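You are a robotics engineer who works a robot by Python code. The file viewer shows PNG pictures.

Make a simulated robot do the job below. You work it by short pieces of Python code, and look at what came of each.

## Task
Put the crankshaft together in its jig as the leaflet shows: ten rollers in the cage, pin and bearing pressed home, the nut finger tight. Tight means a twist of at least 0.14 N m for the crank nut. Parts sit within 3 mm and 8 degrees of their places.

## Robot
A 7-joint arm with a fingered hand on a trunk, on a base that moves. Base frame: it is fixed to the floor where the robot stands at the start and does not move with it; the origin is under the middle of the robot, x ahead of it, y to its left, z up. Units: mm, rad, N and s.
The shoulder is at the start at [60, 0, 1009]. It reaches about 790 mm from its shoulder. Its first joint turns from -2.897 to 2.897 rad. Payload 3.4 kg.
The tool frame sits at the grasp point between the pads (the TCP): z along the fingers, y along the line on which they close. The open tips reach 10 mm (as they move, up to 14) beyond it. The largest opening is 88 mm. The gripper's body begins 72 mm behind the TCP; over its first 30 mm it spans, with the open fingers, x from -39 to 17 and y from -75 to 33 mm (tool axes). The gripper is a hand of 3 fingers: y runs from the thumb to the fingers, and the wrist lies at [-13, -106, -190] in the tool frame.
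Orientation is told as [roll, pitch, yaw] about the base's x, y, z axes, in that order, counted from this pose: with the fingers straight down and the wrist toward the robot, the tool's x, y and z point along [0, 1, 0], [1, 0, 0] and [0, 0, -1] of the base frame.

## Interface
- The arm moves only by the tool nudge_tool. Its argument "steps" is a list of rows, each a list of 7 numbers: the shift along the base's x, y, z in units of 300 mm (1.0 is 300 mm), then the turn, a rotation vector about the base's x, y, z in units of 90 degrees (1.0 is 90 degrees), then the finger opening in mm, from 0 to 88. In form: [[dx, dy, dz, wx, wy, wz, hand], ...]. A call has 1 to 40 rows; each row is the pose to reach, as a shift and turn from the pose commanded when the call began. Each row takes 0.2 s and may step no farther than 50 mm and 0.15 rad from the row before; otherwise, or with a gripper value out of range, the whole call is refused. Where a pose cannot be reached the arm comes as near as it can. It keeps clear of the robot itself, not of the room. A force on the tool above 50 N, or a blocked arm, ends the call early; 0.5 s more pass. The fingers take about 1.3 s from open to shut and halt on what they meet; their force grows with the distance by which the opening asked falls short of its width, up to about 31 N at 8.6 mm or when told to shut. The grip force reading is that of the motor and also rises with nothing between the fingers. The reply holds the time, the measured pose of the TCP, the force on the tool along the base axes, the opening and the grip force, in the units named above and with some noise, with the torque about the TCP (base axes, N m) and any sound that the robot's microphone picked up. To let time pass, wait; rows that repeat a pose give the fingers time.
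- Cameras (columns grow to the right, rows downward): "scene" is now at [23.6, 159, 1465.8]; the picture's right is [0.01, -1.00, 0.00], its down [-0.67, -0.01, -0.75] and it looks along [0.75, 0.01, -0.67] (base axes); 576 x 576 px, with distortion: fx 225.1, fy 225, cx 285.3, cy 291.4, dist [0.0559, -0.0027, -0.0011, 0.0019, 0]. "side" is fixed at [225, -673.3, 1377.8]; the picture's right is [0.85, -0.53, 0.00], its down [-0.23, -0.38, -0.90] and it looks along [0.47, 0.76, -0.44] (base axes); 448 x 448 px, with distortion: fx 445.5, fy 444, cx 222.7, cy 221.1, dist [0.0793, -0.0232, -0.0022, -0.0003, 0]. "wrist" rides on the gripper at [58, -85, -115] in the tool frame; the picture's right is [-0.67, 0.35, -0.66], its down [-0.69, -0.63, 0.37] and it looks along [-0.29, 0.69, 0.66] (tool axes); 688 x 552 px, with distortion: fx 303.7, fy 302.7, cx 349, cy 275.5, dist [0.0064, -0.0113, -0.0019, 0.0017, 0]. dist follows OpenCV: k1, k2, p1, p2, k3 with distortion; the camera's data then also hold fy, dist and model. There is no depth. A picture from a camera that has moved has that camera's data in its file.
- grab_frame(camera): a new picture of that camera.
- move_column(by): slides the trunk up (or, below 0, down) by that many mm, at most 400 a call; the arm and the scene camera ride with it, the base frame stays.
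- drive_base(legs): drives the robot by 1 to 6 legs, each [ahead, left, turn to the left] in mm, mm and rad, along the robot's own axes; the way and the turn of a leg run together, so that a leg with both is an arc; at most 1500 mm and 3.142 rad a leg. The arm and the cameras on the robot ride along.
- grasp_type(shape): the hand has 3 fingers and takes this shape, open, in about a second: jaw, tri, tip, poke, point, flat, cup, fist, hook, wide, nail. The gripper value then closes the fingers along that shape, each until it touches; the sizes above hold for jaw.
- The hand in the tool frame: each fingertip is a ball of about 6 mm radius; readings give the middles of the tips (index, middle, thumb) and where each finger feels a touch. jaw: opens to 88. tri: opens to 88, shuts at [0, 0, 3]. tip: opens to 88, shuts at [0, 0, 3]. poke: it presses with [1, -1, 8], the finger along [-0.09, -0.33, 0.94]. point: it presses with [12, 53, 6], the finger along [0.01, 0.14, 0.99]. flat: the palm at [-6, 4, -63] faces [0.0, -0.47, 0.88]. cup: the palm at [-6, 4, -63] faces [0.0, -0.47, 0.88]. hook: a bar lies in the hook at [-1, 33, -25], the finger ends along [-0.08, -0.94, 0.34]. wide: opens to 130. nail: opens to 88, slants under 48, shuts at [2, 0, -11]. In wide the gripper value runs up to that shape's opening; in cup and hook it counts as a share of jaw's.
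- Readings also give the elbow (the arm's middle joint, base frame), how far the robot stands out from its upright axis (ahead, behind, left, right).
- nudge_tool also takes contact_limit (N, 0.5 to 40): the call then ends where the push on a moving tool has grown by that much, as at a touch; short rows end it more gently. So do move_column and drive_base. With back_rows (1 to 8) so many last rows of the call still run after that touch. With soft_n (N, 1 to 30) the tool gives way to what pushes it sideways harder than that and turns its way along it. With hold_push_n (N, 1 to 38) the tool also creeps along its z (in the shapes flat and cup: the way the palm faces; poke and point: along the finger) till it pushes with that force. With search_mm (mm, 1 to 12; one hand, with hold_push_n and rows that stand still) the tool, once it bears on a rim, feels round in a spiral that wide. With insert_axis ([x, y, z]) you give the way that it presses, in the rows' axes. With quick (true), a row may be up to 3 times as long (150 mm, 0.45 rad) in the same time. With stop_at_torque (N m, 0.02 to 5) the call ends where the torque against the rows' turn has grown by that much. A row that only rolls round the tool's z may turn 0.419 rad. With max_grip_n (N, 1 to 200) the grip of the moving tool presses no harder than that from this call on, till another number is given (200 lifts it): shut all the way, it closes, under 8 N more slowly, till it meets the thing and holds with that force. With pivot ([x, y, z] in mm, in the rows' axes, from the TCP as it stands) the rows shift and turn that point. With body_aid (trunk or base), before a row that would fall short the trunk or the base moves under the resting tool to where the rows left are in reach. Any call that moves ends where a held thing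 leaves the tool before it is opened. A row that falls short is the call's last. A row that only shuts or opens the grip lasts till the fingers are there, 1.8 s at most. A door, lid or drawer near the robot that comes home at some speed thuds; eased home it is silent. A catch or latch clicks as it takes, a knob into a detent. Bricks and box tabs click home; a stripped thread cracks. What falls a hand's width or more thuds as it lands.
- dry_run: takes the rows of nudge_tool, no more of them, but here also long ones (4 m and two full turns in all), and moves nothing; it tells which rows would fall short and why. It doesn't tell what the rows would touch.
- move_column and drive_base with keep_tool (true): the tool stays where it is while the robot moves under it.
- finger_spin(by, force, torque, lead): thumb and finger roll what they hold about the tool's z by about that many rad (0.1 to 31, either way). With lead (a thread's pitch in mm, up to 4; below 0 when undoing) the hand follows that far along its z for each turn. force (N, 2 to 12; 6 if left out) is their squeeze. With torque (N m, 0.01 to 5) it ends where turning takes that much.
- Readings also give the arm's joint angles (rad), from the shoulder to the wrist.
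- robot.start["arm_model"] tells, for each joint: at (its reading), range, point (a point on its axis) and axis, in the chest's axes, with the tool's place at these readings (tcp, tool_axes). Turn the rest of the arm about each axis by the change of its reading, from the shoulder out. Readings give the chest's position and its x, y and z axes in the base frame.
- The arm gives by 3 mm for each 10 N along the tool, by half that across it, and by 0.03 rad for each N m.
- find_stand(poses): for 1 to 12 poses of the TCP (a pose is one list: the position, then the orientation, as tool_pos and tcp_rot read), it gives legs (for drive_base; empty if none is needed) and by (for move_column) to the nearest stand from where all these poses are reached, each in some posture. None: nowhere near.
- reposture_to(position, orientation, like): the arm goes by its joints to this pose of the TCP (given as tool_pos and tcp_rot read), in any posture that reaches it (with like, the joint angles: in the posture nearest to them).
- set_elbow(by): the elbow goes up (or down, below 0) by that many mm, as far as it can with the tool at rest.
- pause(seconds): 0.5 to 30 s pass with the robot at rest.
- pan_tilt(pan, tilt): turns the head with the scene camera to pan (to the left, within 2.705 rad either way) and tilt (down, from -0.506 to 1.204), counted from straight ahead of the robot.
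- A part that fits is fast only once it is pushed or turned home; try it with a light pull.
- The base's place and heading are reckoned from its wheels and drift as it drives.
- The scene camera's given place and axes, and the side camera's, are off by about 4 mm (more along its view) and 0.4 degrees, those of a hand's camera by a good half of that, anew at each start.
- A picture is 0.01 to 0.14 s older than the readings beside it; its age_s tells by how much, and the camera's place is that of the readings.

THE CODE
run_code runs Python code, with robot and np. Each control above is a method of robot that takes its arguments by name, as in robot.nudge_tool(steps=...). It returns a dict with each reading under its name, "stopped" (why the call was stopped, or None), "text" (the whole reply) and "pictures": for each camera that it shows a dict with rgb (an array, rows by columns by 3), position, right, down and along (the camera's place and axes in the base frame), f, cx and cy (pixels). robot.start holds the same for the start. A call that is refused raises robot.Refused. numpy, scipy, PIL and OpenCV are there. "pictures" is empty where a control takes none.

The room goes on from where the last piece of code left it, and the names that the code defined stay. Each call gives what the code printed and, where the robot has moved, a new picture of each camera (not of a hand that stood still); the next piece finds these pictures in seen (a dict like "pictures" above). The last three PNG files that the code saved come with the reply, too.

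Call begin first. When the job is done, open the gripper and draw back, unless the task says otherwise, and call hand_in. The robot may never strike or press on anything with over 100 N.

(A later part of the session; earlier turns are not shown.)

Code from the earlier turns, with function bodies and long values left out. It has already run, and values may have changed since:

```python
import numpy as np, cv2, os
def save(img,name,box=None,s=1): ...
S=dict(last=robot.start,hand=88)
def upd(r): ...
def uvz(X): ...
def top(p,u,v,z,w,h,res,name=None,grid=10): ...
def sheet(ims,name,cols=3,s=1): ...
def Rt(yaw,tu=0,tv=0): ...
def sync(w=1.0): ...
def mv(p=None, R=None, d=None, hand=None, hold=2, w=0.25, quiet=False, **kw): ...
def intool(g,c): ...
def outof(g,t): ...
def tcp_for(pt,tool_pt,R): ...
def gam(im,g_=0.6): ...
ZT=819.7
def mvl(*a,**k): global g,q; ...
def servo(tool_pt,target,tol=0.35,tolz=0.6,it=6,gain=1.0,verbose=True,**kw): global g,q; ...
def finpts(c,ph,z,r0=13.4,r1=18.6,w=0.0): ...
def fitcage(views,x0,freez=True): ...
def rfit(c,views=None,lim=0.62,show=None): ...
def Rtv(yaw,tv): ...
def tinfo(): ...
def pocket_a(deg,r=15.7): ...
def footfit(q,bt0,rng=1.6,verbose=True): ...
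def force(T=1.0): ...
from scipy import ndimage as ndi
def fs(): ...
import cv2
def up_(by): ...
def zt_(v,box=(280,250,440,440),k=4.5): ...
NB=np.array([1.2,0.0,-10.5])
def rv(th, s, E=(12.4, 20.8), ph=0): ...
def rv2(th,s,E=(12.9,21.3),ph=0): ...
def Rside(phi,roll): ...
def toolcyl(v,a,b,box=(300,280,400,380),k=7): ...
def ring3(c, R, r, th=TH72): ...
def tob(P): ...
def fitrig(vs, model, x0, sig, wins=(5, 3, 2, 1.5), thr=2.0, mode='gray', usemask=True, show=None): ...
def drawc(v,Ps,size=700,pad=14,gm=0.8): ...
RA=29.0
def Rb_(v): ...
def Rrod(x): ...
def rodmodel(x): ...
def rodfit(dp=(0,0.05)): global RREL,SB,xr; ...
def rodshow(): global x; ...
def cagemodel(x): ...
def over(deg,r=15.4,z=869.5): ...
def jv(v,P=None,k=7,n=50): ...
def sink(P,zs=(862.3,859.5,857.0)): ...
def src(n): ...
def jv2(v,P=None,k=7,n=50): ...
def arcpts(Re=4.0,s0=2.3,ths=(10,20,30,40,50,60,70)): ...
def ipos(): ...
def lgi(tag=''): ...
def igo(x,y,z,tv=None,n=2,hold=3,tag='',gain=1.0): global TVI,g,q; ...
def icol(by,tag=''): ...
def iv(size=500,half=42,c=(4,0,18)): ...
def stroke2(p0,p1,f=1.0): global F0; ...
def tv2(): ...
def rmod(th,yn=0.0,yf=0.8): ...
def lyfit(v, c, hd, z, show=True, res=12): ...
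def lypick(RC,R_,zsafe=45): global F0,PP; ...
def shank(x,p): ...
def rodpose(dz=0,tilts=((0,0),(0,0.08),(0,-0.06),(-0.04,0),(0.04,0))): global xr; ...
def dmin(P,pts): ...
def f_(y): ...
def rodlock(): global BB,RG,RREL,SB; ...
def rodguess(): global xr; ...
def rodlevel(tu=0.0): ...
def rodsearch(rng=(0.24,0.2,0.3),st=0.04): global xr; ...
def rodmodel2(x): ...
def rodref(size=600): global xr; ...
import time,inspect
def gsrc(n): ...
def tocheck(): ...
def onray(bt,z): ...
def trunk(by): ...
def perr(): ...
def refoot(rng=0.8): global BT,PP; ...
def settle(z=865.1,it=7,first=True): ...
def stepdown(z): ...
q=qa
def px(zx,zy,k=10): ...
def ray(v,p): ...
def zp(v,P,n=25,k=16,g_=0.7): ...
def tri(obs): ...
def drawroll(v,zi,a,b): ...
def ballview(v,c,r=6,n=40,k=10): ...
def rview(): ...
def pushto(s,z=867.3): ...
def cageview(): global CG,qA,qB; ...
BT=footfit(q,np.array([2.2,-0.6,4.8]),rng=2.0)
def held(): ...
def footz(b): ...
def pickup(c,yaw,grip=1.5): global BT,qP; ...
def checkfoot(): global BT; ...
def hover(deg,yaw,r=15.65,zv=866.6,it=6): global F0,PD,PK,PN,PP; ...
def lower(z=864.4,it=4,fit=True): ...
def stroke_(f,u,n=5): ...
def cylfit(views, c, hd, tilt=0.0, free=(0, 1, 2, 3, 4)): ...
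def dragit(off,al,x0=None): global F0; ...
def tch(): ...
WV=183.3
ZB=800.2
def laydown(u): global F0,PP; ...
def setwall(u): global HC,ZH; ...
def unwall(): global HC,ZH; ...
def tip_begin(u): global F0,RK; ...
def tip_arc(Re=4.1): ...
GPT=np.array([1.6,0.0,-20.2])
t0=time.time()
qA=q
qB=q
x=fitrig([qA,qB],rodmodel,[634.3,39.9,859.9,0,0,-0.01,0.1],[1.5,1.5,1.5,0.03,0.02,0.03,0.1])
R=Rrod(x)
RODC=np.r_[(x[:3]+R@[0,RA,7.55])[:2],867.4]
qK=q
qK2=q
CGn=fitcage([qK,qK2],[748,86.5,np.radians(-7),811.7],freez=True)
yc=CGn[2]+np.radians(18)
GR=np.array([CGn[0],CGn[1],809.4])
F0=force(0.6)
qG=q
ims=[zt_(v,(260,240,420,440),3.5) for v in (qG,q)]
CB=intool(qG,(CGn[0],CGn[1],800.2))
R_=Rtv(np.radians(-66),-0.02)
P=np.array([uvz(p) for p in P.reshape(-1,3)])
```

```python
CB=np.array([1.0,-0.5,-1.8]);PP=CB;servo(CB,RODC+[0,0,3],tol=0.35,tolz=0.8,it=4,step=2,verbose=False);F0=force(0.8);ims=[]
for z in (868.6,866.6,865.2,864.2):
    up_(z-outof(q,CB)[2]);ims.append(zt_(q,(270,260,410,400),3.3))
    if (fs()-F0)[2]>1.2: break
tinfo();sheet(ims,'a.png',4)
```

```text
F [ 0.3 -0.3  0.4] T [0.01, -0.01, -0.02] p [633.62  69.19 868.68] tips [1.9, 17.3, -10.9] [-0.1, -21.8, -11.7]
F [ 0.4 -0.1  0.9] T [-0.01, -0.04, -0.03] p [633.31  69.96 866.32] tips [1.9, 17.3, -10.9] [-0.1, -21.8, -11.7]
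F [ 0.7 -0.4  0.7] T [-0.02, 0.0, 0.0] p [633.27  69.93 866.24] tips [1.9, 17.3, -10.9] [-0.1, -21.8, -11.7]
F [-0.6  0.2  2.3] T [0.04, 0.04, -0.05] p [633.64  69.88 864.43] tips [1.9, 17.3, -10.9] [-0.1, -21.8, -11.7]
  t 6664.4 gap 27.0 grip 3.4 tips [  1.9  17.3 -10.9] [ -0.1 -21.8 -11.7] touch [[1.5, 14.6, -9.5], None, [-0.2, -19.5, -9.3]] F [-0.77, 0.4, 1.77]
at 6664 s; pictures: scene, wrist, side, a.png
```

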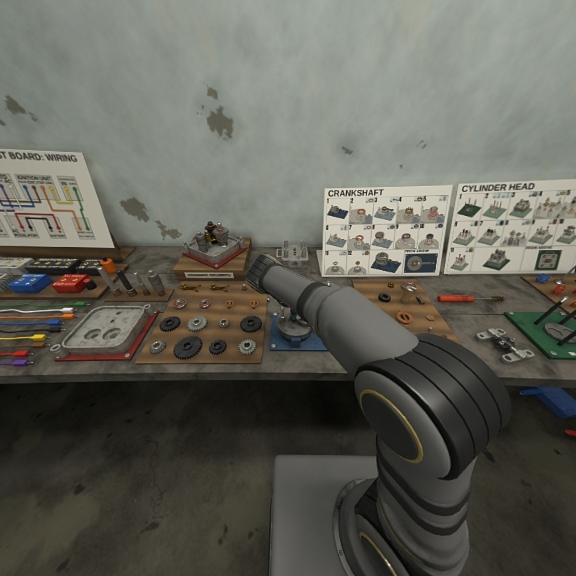

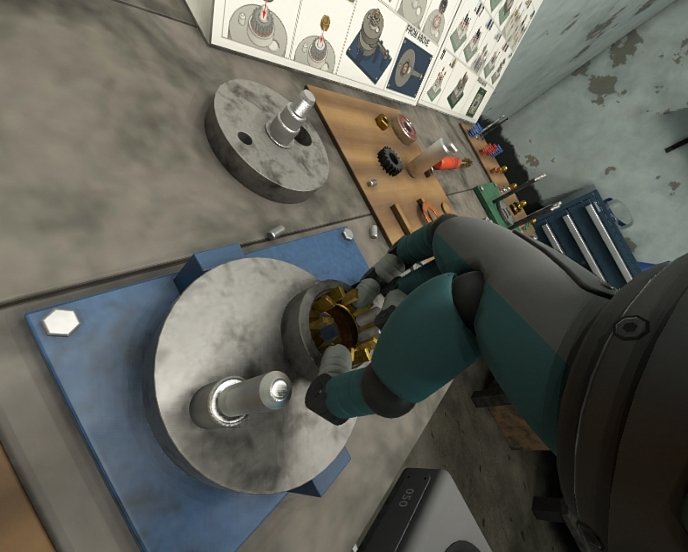

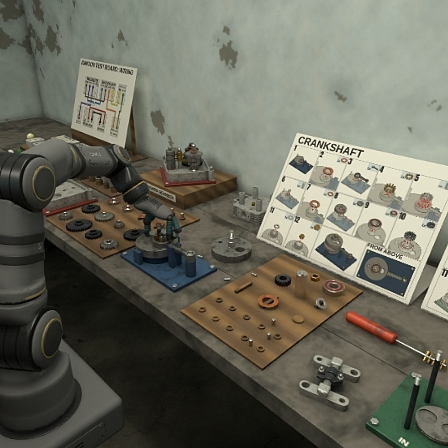

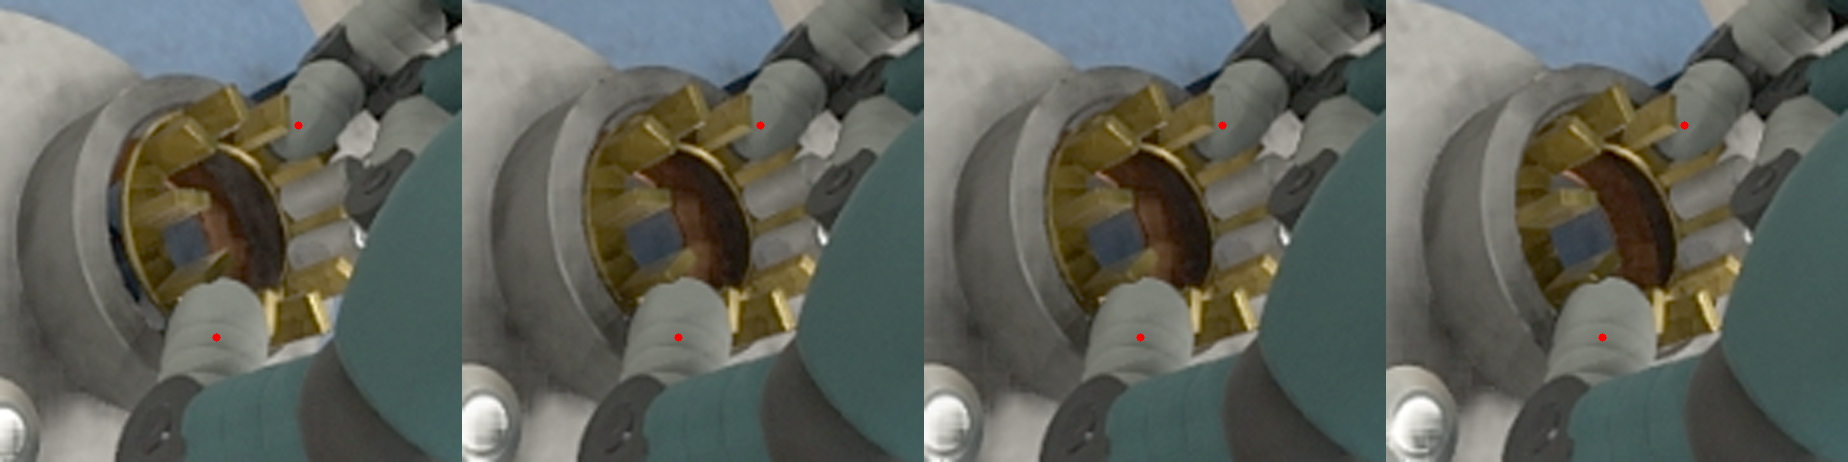

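```python
mvl(hand=46,hold=5);q1=q;tinfo();mvl(d=(0,0,22),step=5);CG=np.array([RODC[0],RODC[1],np.radians(-84+72),863.7])
R_=Rt(0,0,0);mvl((705,15,915),R_,astep=0.14);qA=q;mvl((670,0,905));qB=q
CG=fitcage([qA,qB],CG.copy(),freez=True);print(CG,np.degrees(CG[2]))
sheet([gam(top(qA,635,69,863.7,56,56,12,grid=5),0.8),gam(top(qB,635,69,863.7,56,56,12,grid=5),0.8)],'a.png',cols=2)
mvl((680,-330,915),hand=14,step=45);qT1=q;mvl((635,-335,905));qT2=q;print(qT1['sig'],qT2['sig'],S['last']['joint angles'])
sheet([gam(top(v,598,-285,ZT,110,110,8,grid=10),0.8) for v in (qT1,qT2)],'b.png',2)
```

```text
t 6666.6 gap 47.1 grip 0.2 tips [ -0.2  29.2 -10.1] [  0.8 -29.9 -11.2] touch None F [-0.23, 0.32, 1.46] 
[633.22  69.55  -0.21 863.77] -12.127064928671388
0.23521627501544304 0.2631070041100964 [0.213, 0.34, -0.798, 1.456, 0.84, 1.143, -1.18]
at 6676 s; pictures: scene, wrist, side, a.png, b.png
```

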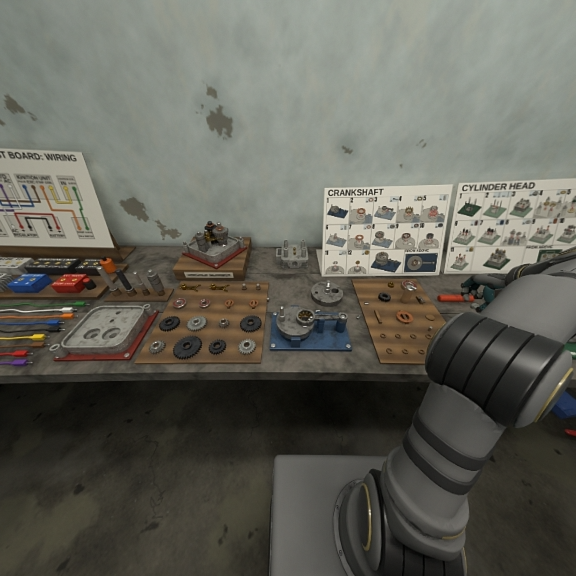

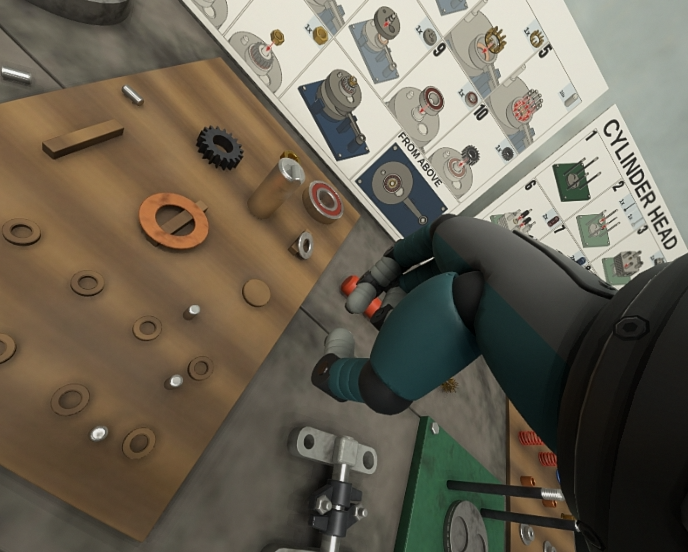

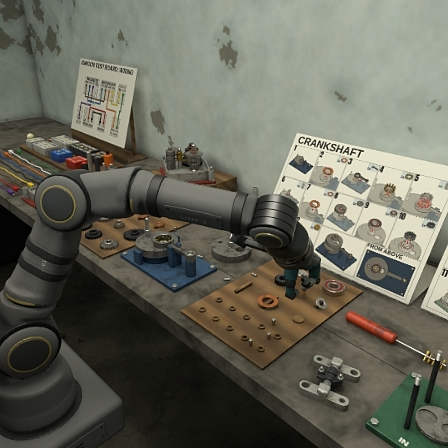

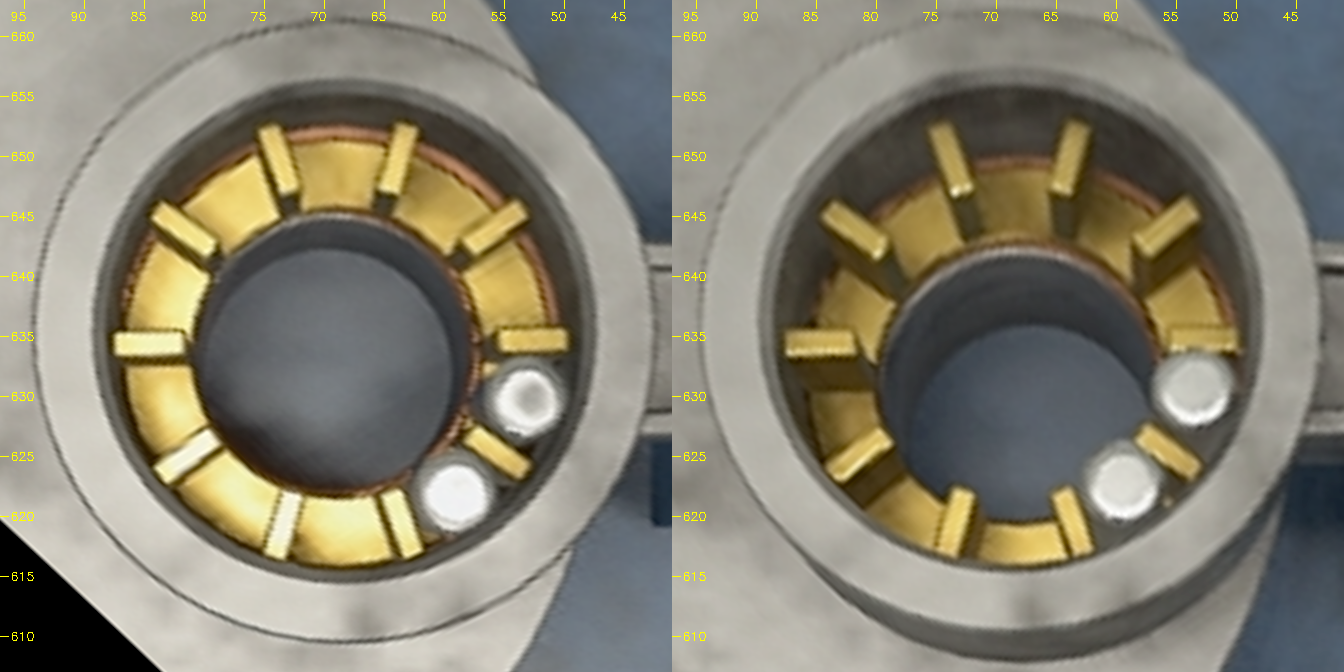

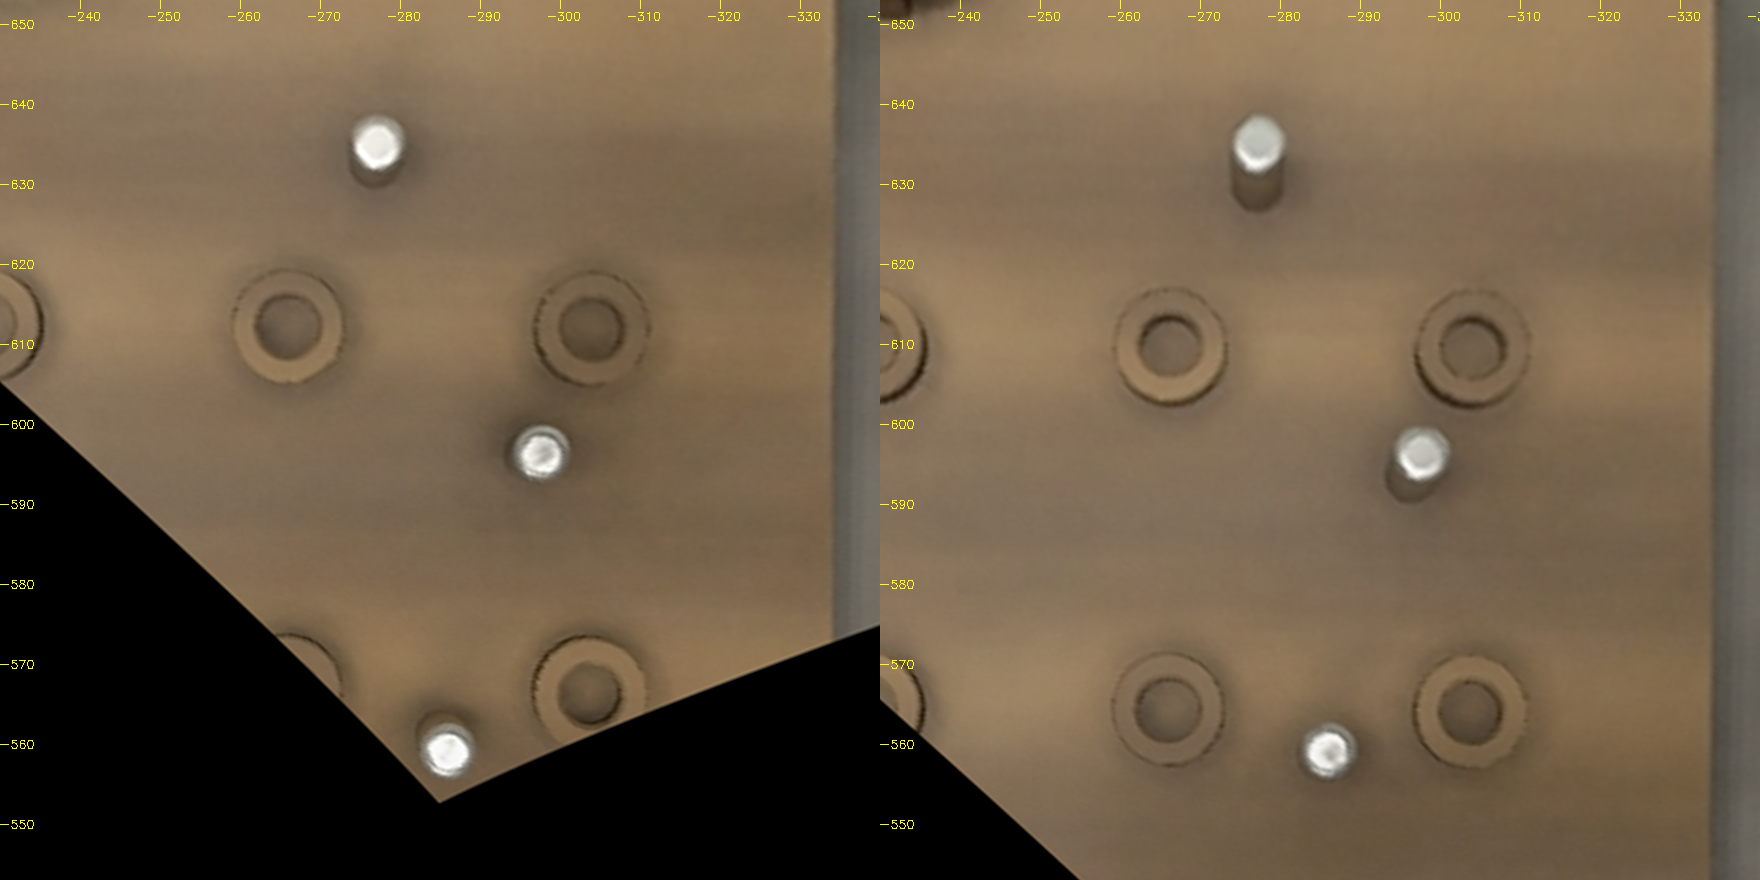

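```python
def cagefit2(views,z=863.7):
    # coarse search on the yellow-bright fin tops, then the edge fit
    global CG
    res=10;ts=[]
    for v in views:
        t=top(v,RODC[0],RODC[1],z,44,44,res,grid=0).astype(float);y=t[...,0]+t[...,1]-1.2*t[...,2];ts.append(ndi.gaussian_filter(y,1.5))
    c0=(ts[0].shape[0]-1)/2;best=(-1e9,);rr=np.linspace(14,18.3,6)
    for ph in np.radians(np.arange(-18,18,1.0)):
        a=ph+np.arange(10)*np.pi/5;d=np.c_[np.cos(a),np.sin(a)];n=np.c_[-d[:,1],d[:,0]]
        for du in (-0.6,0,0.6):
            for dv in (-0.6,0,0.6):
                s=0
                for t in ts:
                    def smp(o): P=(d[:,None]*rr[None,:,None]+n[:,None]*o+[du,dv]).reshape(-1,2);return ndi.map_coordinates(t,[c0-P[:,0]*res,c0-P[:,1]*res],order=1)
                    s+=np.mean(abs(smp(0.55)-smp(1.5))+abs(smp(-0.55)-smp(-1.5)))
                if s>best[0]: best=(s,ph,du,dv)
    CG=fitcage(views,[RODC[0]+best[2],RODC[1]+best[3],best[1],z],freez=False);CG[3]=z;print('CG',CG[:2],'%.1f (coarse %.0f)'%(np.degrees(CG[2]),np.degrees(best[1])))
def borefit(views):
    global RODC
    x=fitrig(views,rodmodel,[RODC[0]-0.2,RODC[1]-29,859.9,0,0,-0.005,0.0],[1.0,1.0,0.1,0.003,0.003,0.02,0.1]);RODC=np.r_[(x[:3]+Rrod(x)@[0,RA,7.55])[:2],867.4];print('RODC',RODC,fitrig.info)
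def cageim(v):
    im=np.array(gam(top(v,635,69,863.7,56,56,11,grid=5),0.8));c0=(im.shape[0]-1)/2
    for k in range(10):
        a=CG[2]+k*np.pi/5
        for r_ in (13.5,16,18.5): cv2.circle(im,(int(c0-(CG[1]+r_*np.sin(a)-69)*11),int(c0-(CG[0]+r_*np.cos(a)-635)*11)),2,(255,0,0),-1)
    return im[:616,:616]
borefit([qA,qB]);cagefit2([qA,qB]);im0=cageim(qA)
UP=[rfit(c,[qT1,qT2],lim=0.9)[0] for c in ((635.2,-277.3),(596.3,-297.7),(559.1,-286.1))];print(UP)
im=pickup(UP[0],0.0);sheet([im0,cv2.resize(im,(616,616))],'a.png',2)
```

```text
RODC [634.97  68.42 867.4 ] (270, 0.1540280127104234)
CG [634.53  68.58] -17.4 (coarse -17)
[array([ 635.31, -277.6 ,  819.7 ]), array([ 596.57, -297.97,  819.7 ]), array([ 558.88, -286.75,  819.7 ])]
pick err [-0.12  0.19 -0.14] top in tool [ 1.39 -0.92 -7.36] sig 0.14
  t 6687.9 gap 2.7 grip 0.9 tips [  3.2   5.5 -11.3] [  1.4  -8.9 -11.7] touch [[1.4, 2.1, -5.9], None, [1.9, -4.7, -5.7]] F [-0.01, -0.04, 0.51] 
  t 6688.9 gap 2.9 grip 1.2 tips [  3.2   5.5 -11.3] [  1.4  -8.9 -11.7] touch [[2.3, 1.4, -6.1], None, [2.0, -5.1, -5.8]] F [-0.7, 0.9, 0.6] 
  t 6693.2 gap 2.4 grip 1.4 tips [  3.3   4.8 -11.6] [  1.4  -8.9 -11.7] touch [[2.9, 2.2, -6.9], None, [3.8, -5.0, -5.9]] F [0.5, -0.2, -0.2] 
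  foot [ 2.74 -1.53  6.9 ] score 20.4 med 8.9
BT [ 2.6  -1.33  7.2 ]
at 6693 s; pictures: scene, wrist, side, a.png
```

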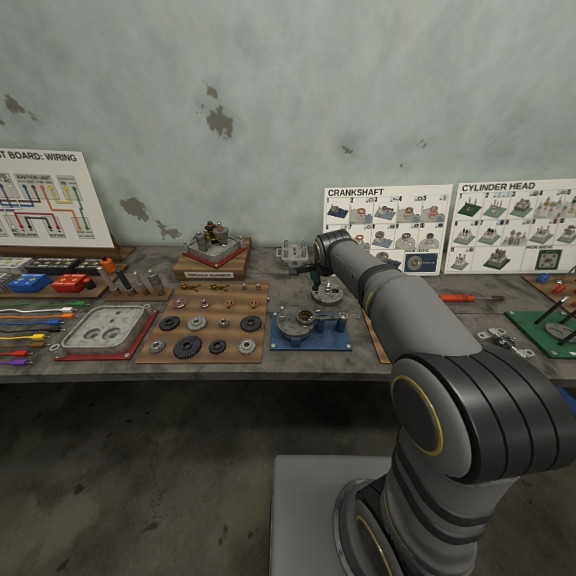

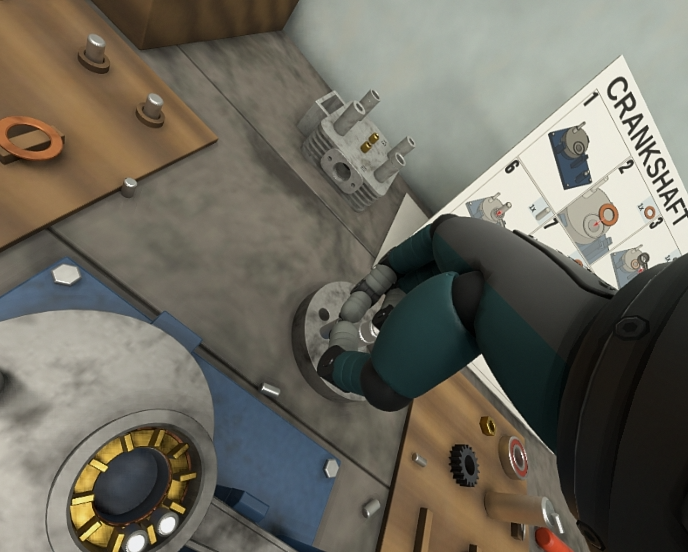

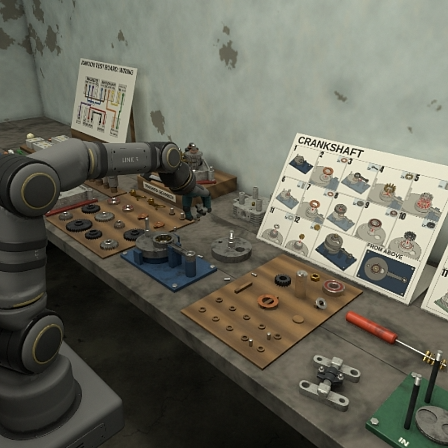

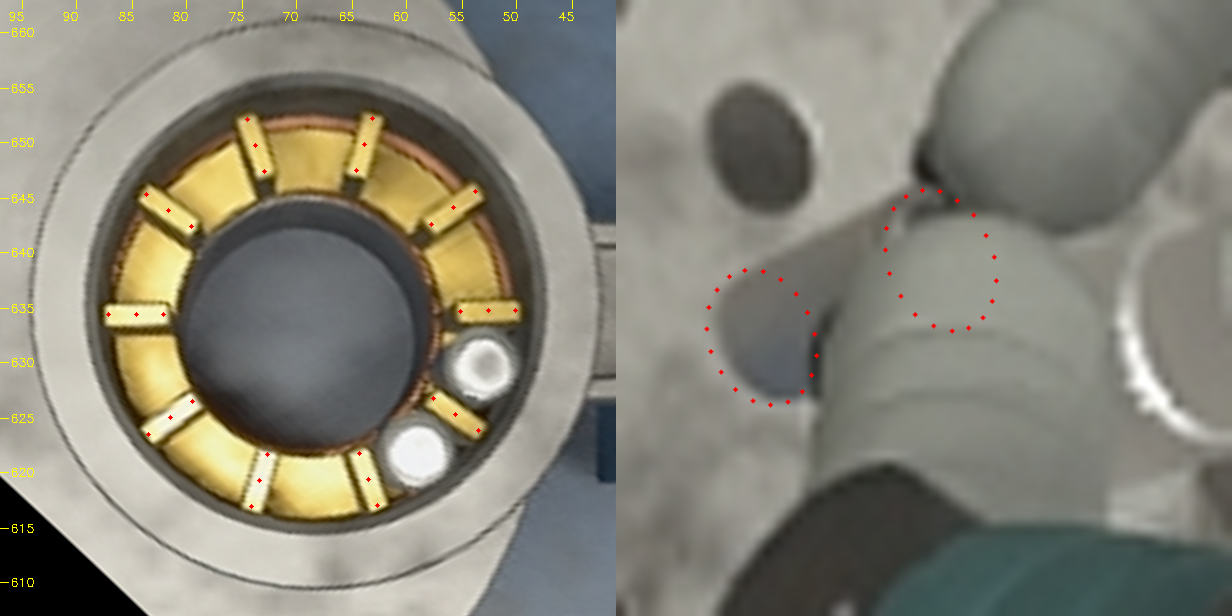

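```python
def deliver(deg,yaw,r=15.3,zs=870.0,zr=864.7,fitlow=True):
    global PK,PD,PN,F0,PP
    PK=pocket_a(deg,r);PD=PK-RODC[:2];PD/=np.linalg.norm(PD);PN=np.array([-PD[1],PD[0]]);PP=BT
    R_=Rt(np.radians(yaw),0,-0.02);ims=[]
    mvl(tcp_for(np.r_[PK+PD*14,877],BT,R_),R_,step=22,astep=0.13,hold=1)
    if not held(): print('LOST');return False,ims
    refoot(1.2);mvl(d=np.r_[PK,zs+3.5]-outof(q,BT),step=7,hold=1)
    e,er,et,zz=perr();mvl(d=np.r_[e*0.9,zs+2-zz],w=0,hold=1)
    for attempt in range(3):
        for i in range(6):
            if not held(): print('LOST');return False,ims
            e,er,et,zz=perr();trunk(min(zs-zz,-1.6));d=refoot();e,er,et,zz=perr();print(' settle er %.2f et %.2f z %.2f'%(er,et,zz),'gap',S['last']['finger_gap'],'foot',BT[:2])
            if abs(et)<0.33 and -0.3<er<0.5: break
            mvl(d=np.r_[e*0.7,zs+2-zz],w=0,hold=1)
        else: print('no settle');return False,ims
        ims.append(jv(q,PK,k=8,n=28))
        if not held(): print('LOST');return False,ims
        trunk(zr-zz)
        if not held(): print('LOST low');ims.append(jv(q,PK,k=8,n=28));return False,ims
        if fitlow: refoot()
        e,er,et,zz=perr();print(' low er %.2f et %.2f z %.2f'%(er,et,zz),'gap',S['last']['finger_gap'],'foot',BT[:2]);ims.append(jv(q,PK,k=8,n=28))
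        if abs(et)<0.5 and er<0.8:
            mvl(hand=8,hold=2,w=0);ims.append(jv(q,PK,k=8,n=28));return True,ims
        trunk(zs-zz);e,er,et,zz=perr();mvl(d=np.r_[e*0.7,zs+2-zz],w=0,hold=1)
    return False,ims
t0=time.time();ok,ims=deliver(0.5,0.5);print(ok,time.time()-t0);tinfo();sheet(ims[-3:],'a.png',3)
```

```text
settle er 0.04 et 0.39 z 869.93 gap 2.4 foot [ 2.87 -1.53]
 settle er -0.03 et 0.41 z 870.57 gap 2.5 foot [ 2.74 -1.59]
 settle er -0.00 et 0.10 z 870.17 gap 2.5 foot [ 2.81 -1.59]
 low er 0.12 et -0.41 z 864.61 gap 2.5 foot [ 2.87 -1.66]
True 18.438050270080566
  t 6701.2 gap 8.4 grip 0.0 tips [  1.3  10.4 -11.1] [  2.  -10.4 -12.6] touch None F [-0.04, -0.02, 0.05]
at 6701 s; pictures: scene, wrist, side, a.png
```

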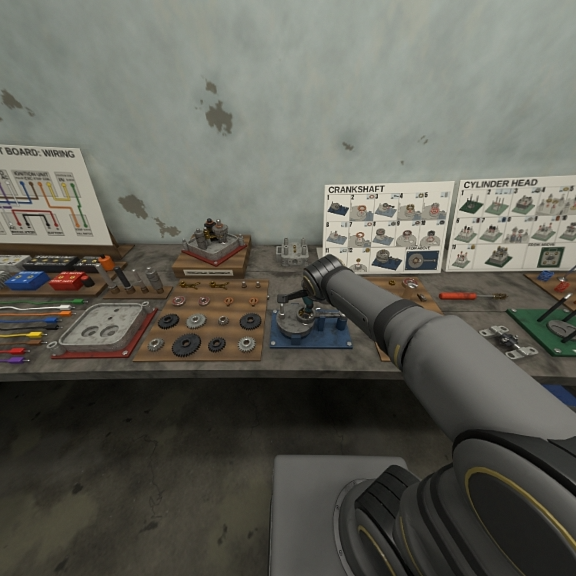

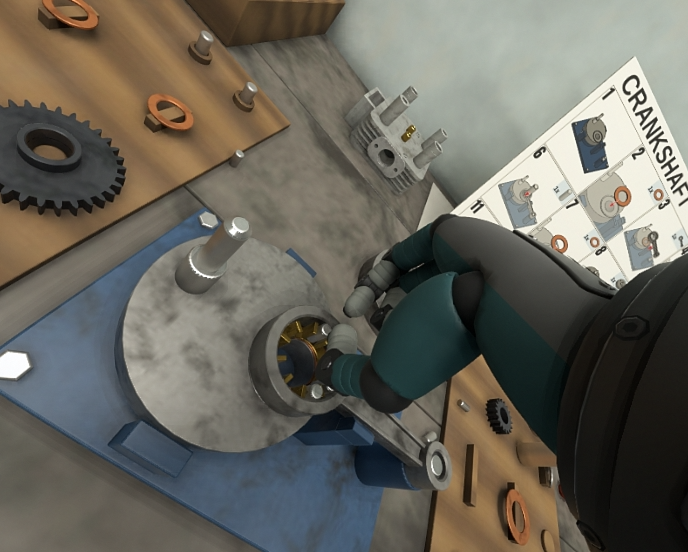

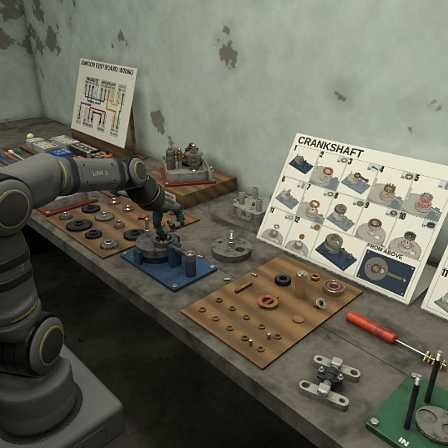

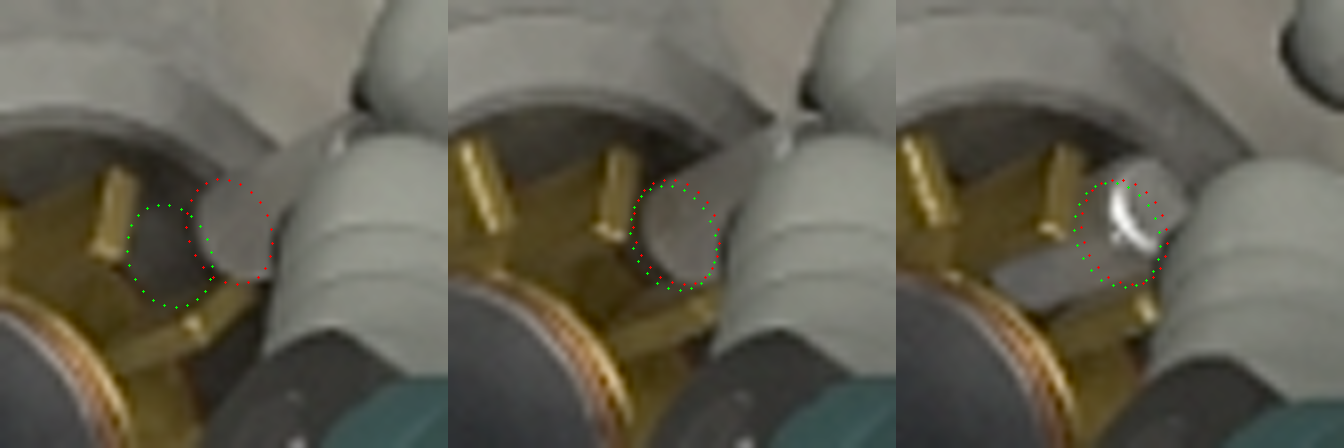

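```python
def after():
    global qA,qB
    mv(d=(0,0,28),step=8,hold=0,quiet=True)
    by=865-S['last']['chest position'][2]
    if abs(by)>12: r=upd(robot.move_column(by=float(by),keep_tool=True));sync()
    mvl((705,15,915),Rt(0,0,0),step=25,astep=0.14,hand=12);qA=q;mvl((672,-5,905),hold=1);qB=q
    borefit([qA,qB]);cagefit2([qA,qB]);return cageim(qA)
def npocket(deg):
    k=round((np.radians(deg)-CG[2]-np.pi/10)/(np.pi/5));return np.degrees(CG[2]+np.pi/10+k*np.pi/5)
def cycle2(c,deg,yaw=None,pyaw=0.0,**k):
    t0=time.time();im0=after();im=pickup(c,pyaw);d=npocket(deg)
    ok,ims=deliver(d,d if yaw is None else yaw,**k);print(ok,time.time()-t0,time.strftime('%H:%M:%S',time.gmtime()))
    sheet([cv2.resize(i,(448,448)) for i in [im0,im]+ims[-2:]],'a.png',4);return ok
cycle2(UP[1],36.5)
```

```text
RODC [634.99  68.42 867.4 ] (266, 0.22601673580025036)
CG [634.55  68.59] -17.3 (coarse -17)
pick err [-0.06 -0.28  0.13] top in tool [ 0.92 -0.86 -7.63] sig 0.15
  t 6718.4 gap 3.3 grip 1.5 tips [  3.9   6.8 -10.4] [  1.6  -9.1 -11.9] touch [[1.2, 2.2, -6.2], None, [0.6, -3.6, -6.4]] F [0.0, -0.07, 0.68] 
  t 6719.4 gap 3.0 grip 1.0 tips [  3.9   6.8 -10.4] [  1.6  -9.1 -11.9] touch [[1.1, 3.3, -6.2], None, [0.5, -4.4, -6.3]] F [-0.5, 0.2, 0.6] 
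at [ 657.53 -137.03  890.58] cmd [ 657.54 -137.1   890.07] t 6722.1 gap 0.5 grip 1.4 tips [[3.3, 5.0, -10.3], [-7.2, -3.1, -42.2], [1.8, -6.6, -12.8]] touch None F [0.4, 0.0, 0.1] T [0.0, -0.03, 0.0] stop stopped in row 7: the held thing left the tool; the commanded pose is now the measured one
  t 6722.1 gap 0.5 grip 1.4 tips [  3.3   5.  -10.3] [  1.8  -6.6 -12.8] touch None F [0.4, 0.0, 0.1] stopped in row 7: the held thing left the tool; the commanded pose is now the measured one
Traceback (most recent call last):
  File "code693", line 14, in <module>
    cycle2(UP[1],36.5)
    ~~~~~~^^^^^^^^^^^^
  File "code693", line 11, in cycle2
    t0=time.time();im0=after();im=pickup(c,pyaw);d=npocket(deg)
                                  ~~~~~~^^^^^^^^
  File "code647", line 13, in pickup
    return checkfoot()
  File "code647", line 17, in checkfoot
    if not held(): raise RuntimeError('roller lost')
                   ^^^^^^^^^^^^^^^^^^^^^^^^^^^^^^^^^
RuntimeError: roller lost
at 6722 s; pictures: scene, wrist, side
```

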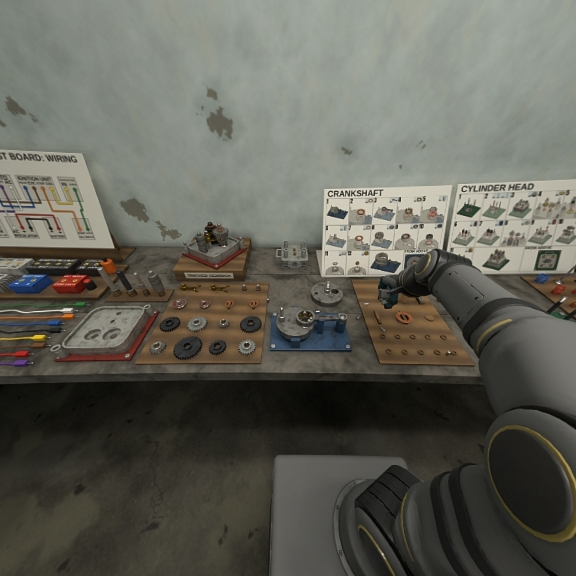

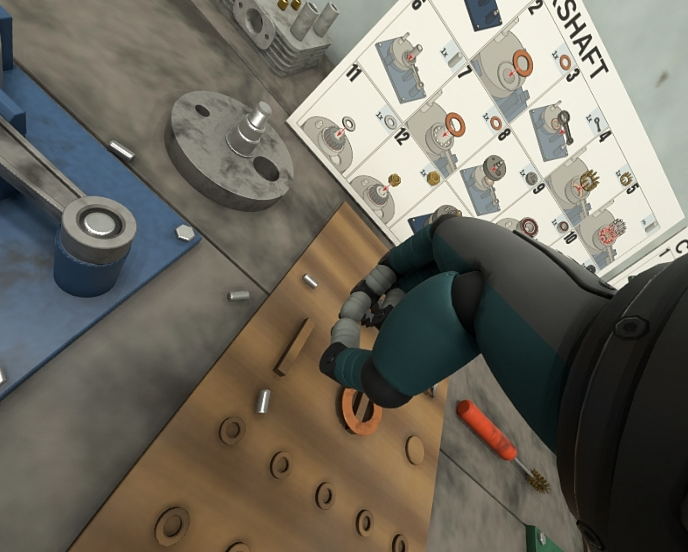

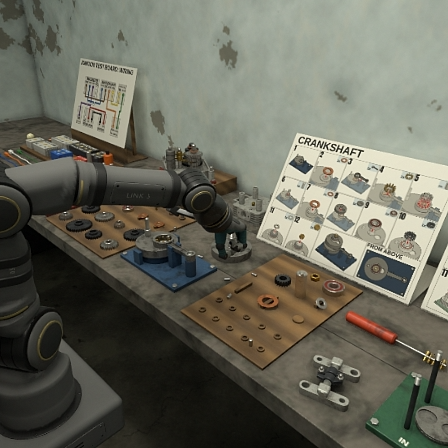

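```python
def checkfoot():
    global BT
    mvl(d=(0,0,max(0,888-uvz(S['cp'])[2])),step=16,hold=0)
    if not held(): raise RuntimeError('roller lost')
    mvl((720,40,895),Rt(0,0,0),step=22,hold=1);tinfo()
    if not held(): raise RuntimeError('roller lost')
    BT=footz(footfit(q,np.array([2.0,-0.8,6.9]),rng=3.0));print('BT',BT)
    return toolcyl(q,BT,[BT[0],-0.9,BT[2]-13.9],(310,300,370,360),10)
TOP3=np.array([1.4,-0.8,-7.6])
mvl((690,-215,905),Rt(0,0,0),hand=12,max_grip_n=20);qL5=q
def go(c,deg,yaw=None,pyaw=0.0,**k):
    t0=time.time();im=pickup(c,pyaw,grip=2.0);d=npocket(deg)
    ok,ims=deliver(d,d if yaw is None else yaw,**k);print(ok,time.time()-t0,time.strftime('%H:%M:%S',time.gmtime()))
    sheet([cv2.resize(i,(448,448)) for i in [im]+ims[-3:]],'a.png',4);return ok
save(gam(top(qL5,660,-135,807,170,130,6,grid=10),0.8),'b.png')
go(UP[2],36.5)
```

```text
pick err [-0.04  0.01  0.18] top in tool [ 1.41 -0.84 -7.78] sig 0.25
  t 6734.2 gap 2.5 grip 1.9 tips [ 3.4  7.1 -9.9] [  1.3  -7.8 -12.4] touch [[2.0, 2.5, -6.9], None, [2.3, -3.4, -5.7]] F [-0.17, 0.03, 1.15] 
  t 6735.2 gap 2.2 grip 2.3 tips [ 3.4  7.1 -9.9] [  1.3  -7.8 -12.4] touch [[1.4, 2.7, -6.0], None, [2.0, -3.8, -4.9]] F [0.1, 0.3, 0.5] 
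  t 6741.0 gap 2.0 grip 2.2 tips [ 3.4  7.1 -9.9] [  1.7  -8.2 -11.6] touch [[1.0, 2.5, -4.8], None, [1.2, -4.5, -5.2]] F [0.4, 0.5, 0.4] 
  foot [ 1.67 -0.8   6.9 ] score 21.5 med 9.2
BT [ 1.69 -0.83  6.85]
 settle er 0.92 et -1.53 z 870.33 gap 1.3 foot [ 3.49 -1.23]
 settle er 0.14 et -0.23 z 869.72 gap 1.4 foot [ 2.96 -1.43]
 low er 0.44 et -0.09 z 865.02 gap 1.4 foot [ 3.09 -1.36]
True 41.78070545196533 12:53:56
at 6748 s; pictures: scene, wrist, side, b.png, a.png
```

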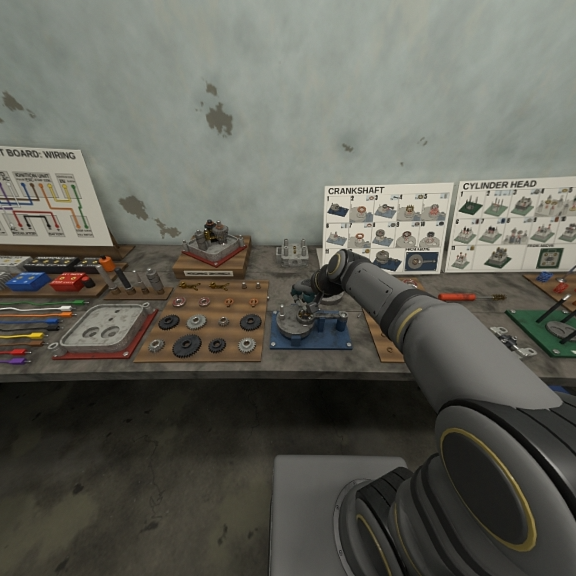

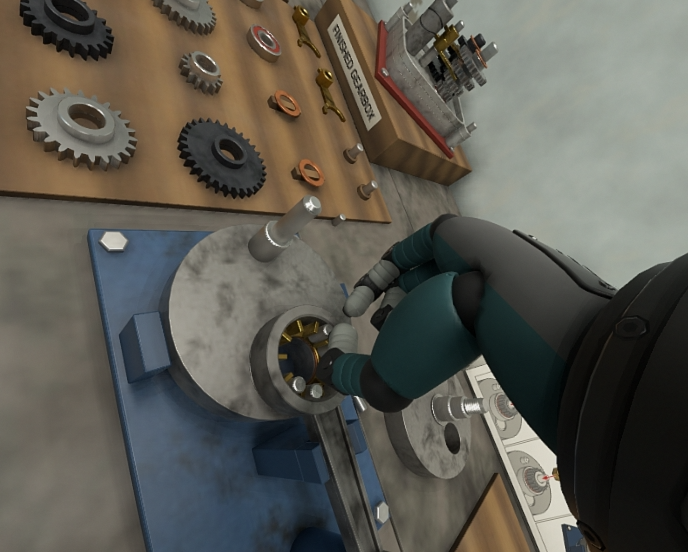

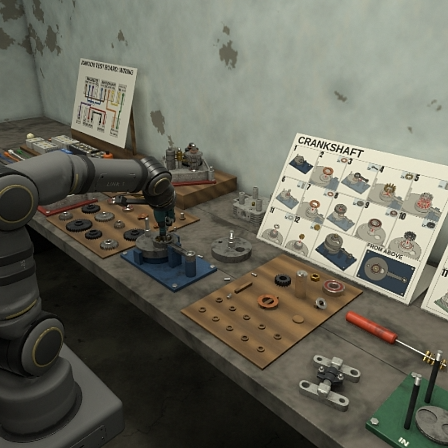

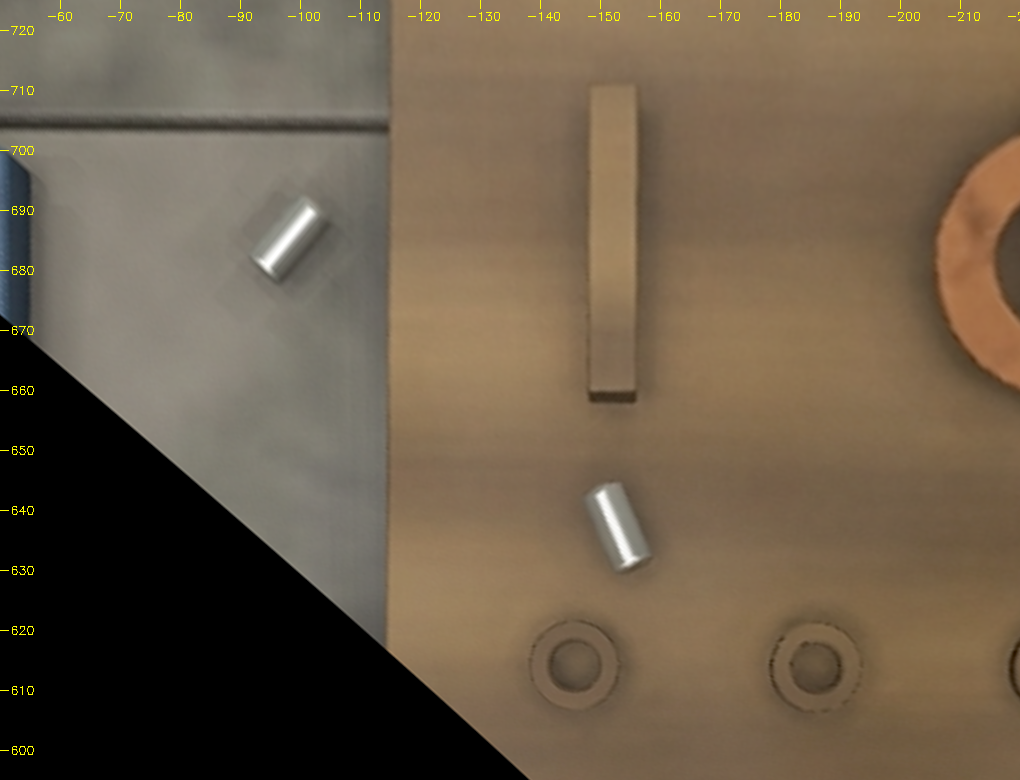

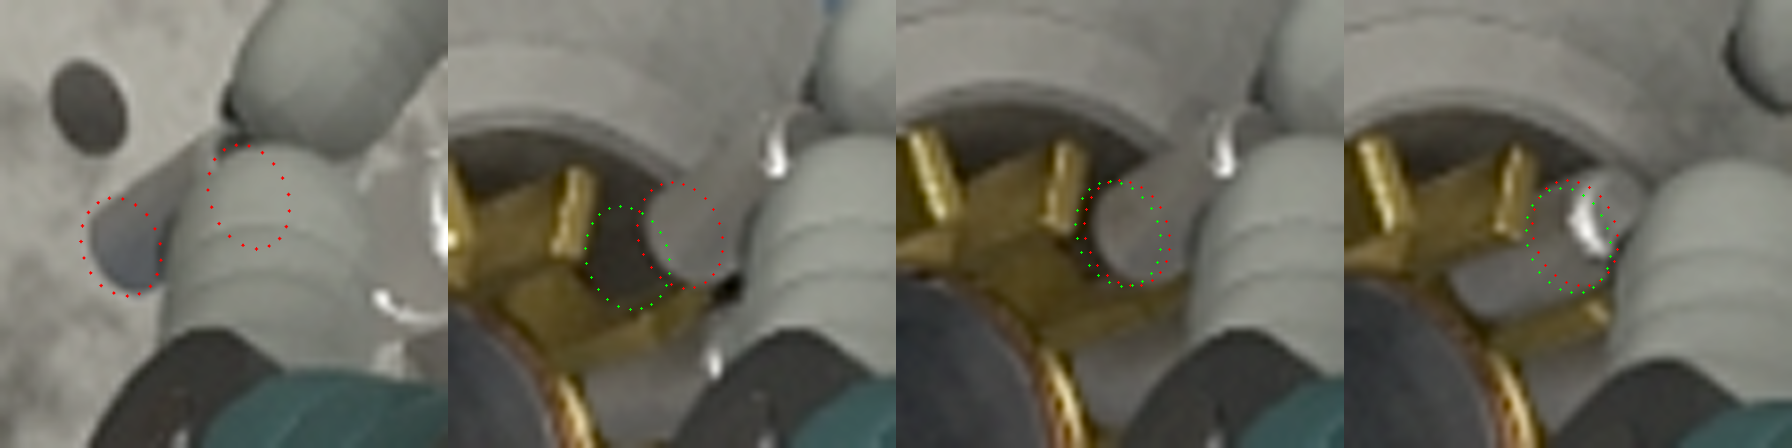

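```python
ZT0=819.7
def wallroller(u):
    global ZT
    mvl((u+65,130,895),Rt(0,0,0),hand=12,max_grip_n=20,step=35);v1=q;mvl((u+35,140,875),hold=1);v2=q
    ZT=ZB+13.9;res=10;t=top(v1,u,WV-4,ZT,24,24,res,grid=0).astype(float).min(2);sm=ndi.gaussian_filter(t,15);i=np.unravel_index(sm.argmax(),sm.shape);c0=(t.shape[0]-1)/2
    c=(u+(c0-i[0])/res,WV-4+(c0-i[1])/res);c=rfit(c,[v1,v2],lim=0.9)[0];print('wall roller',c,v1['sig'],v2['sig'])
    im=np.array(gam(top(v1,c[0],c[1],ZT,24,24,18,grid=5),0.8));cv2.circle(im,(im.shape[1]//2,im.shape[0]//2),62,(255,0,0),1);return c,im
im0=after();c,im=wallroller(760);sheet([cv2.resize(im0,(500,500)),cv2.resize(im,(500,500))],'b.png',2)
go(c,72.5,pyaw=0.2)
```

```text
RODC [635.01  68.43 867.4 ] (267, 0.182878071692062)
CG [634.56  68.58] -17.4 (coarse -17)
wall roller [758.02 179.6  814.1 ] 0.199578898269088 0.15491048427649667
pick err [ 0.18 -0.18  0.04] top in tool [ 1.18 -0.66 -7.64] sig 0.19
  t 6760.3 gap 2.9 grip 2.1 tips [  3.2   5.8 -10. ] [  1.8  -9.  -11.6] touch [[0.9, 2.2, -6.0], None, [1.3, -5.1, -5.8]] F [-0.18, -0.21, 0.27] 
  t 6761.3 gap 2.9 grip 2.0 tips [  3.2   5.8 -10. ] [  1.8  -9.  -11.6] touch [[0.8, 1.8, -5.2], None, [0.9, -5.3, -6.3]] F [0.0, -0.1, -0.1] 
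  t 6765.0 gap 2.4 grip 2.0 tips [  3.2   5.8 -10. ] [  2.   -9.  -10.7] touch [[0.6, 2.4, -4.9], None, [0.7, -5.4, -6.6]] F [0.1, -0.3, 0.3] 
  foot [ 0.6 -0.4  6.9] score 22.9 med 8.1
BT [ 0.71 -0.56  6.66]
 settle er -1.65 et 0.91 z 870.25 gap 2.3 foot [-1.35  1.84]
 settle er -0.44 et 1.42 z 869.91 gap 2.3 foot [-2.35  1.64]
 settle er 0.66 et 0.79 z 870.18 gap 2.3 foot [-2.69  1.24]
 settle er 0.74 et 0.12 z 870.73 gap 2.3 foot [-2.62  0.91]
 settle er 0.71 et 1.03 z 870.08 gap 2.3 foot [-3.62 -0.09]
 settle er 1.24 et 0.28 z 870.32 gap 2.3 foot [-3.88 -0.82]
no settle
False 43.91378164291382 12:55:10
at 6776 s; pictures: scene, wrist, side, b.png, a.png
```

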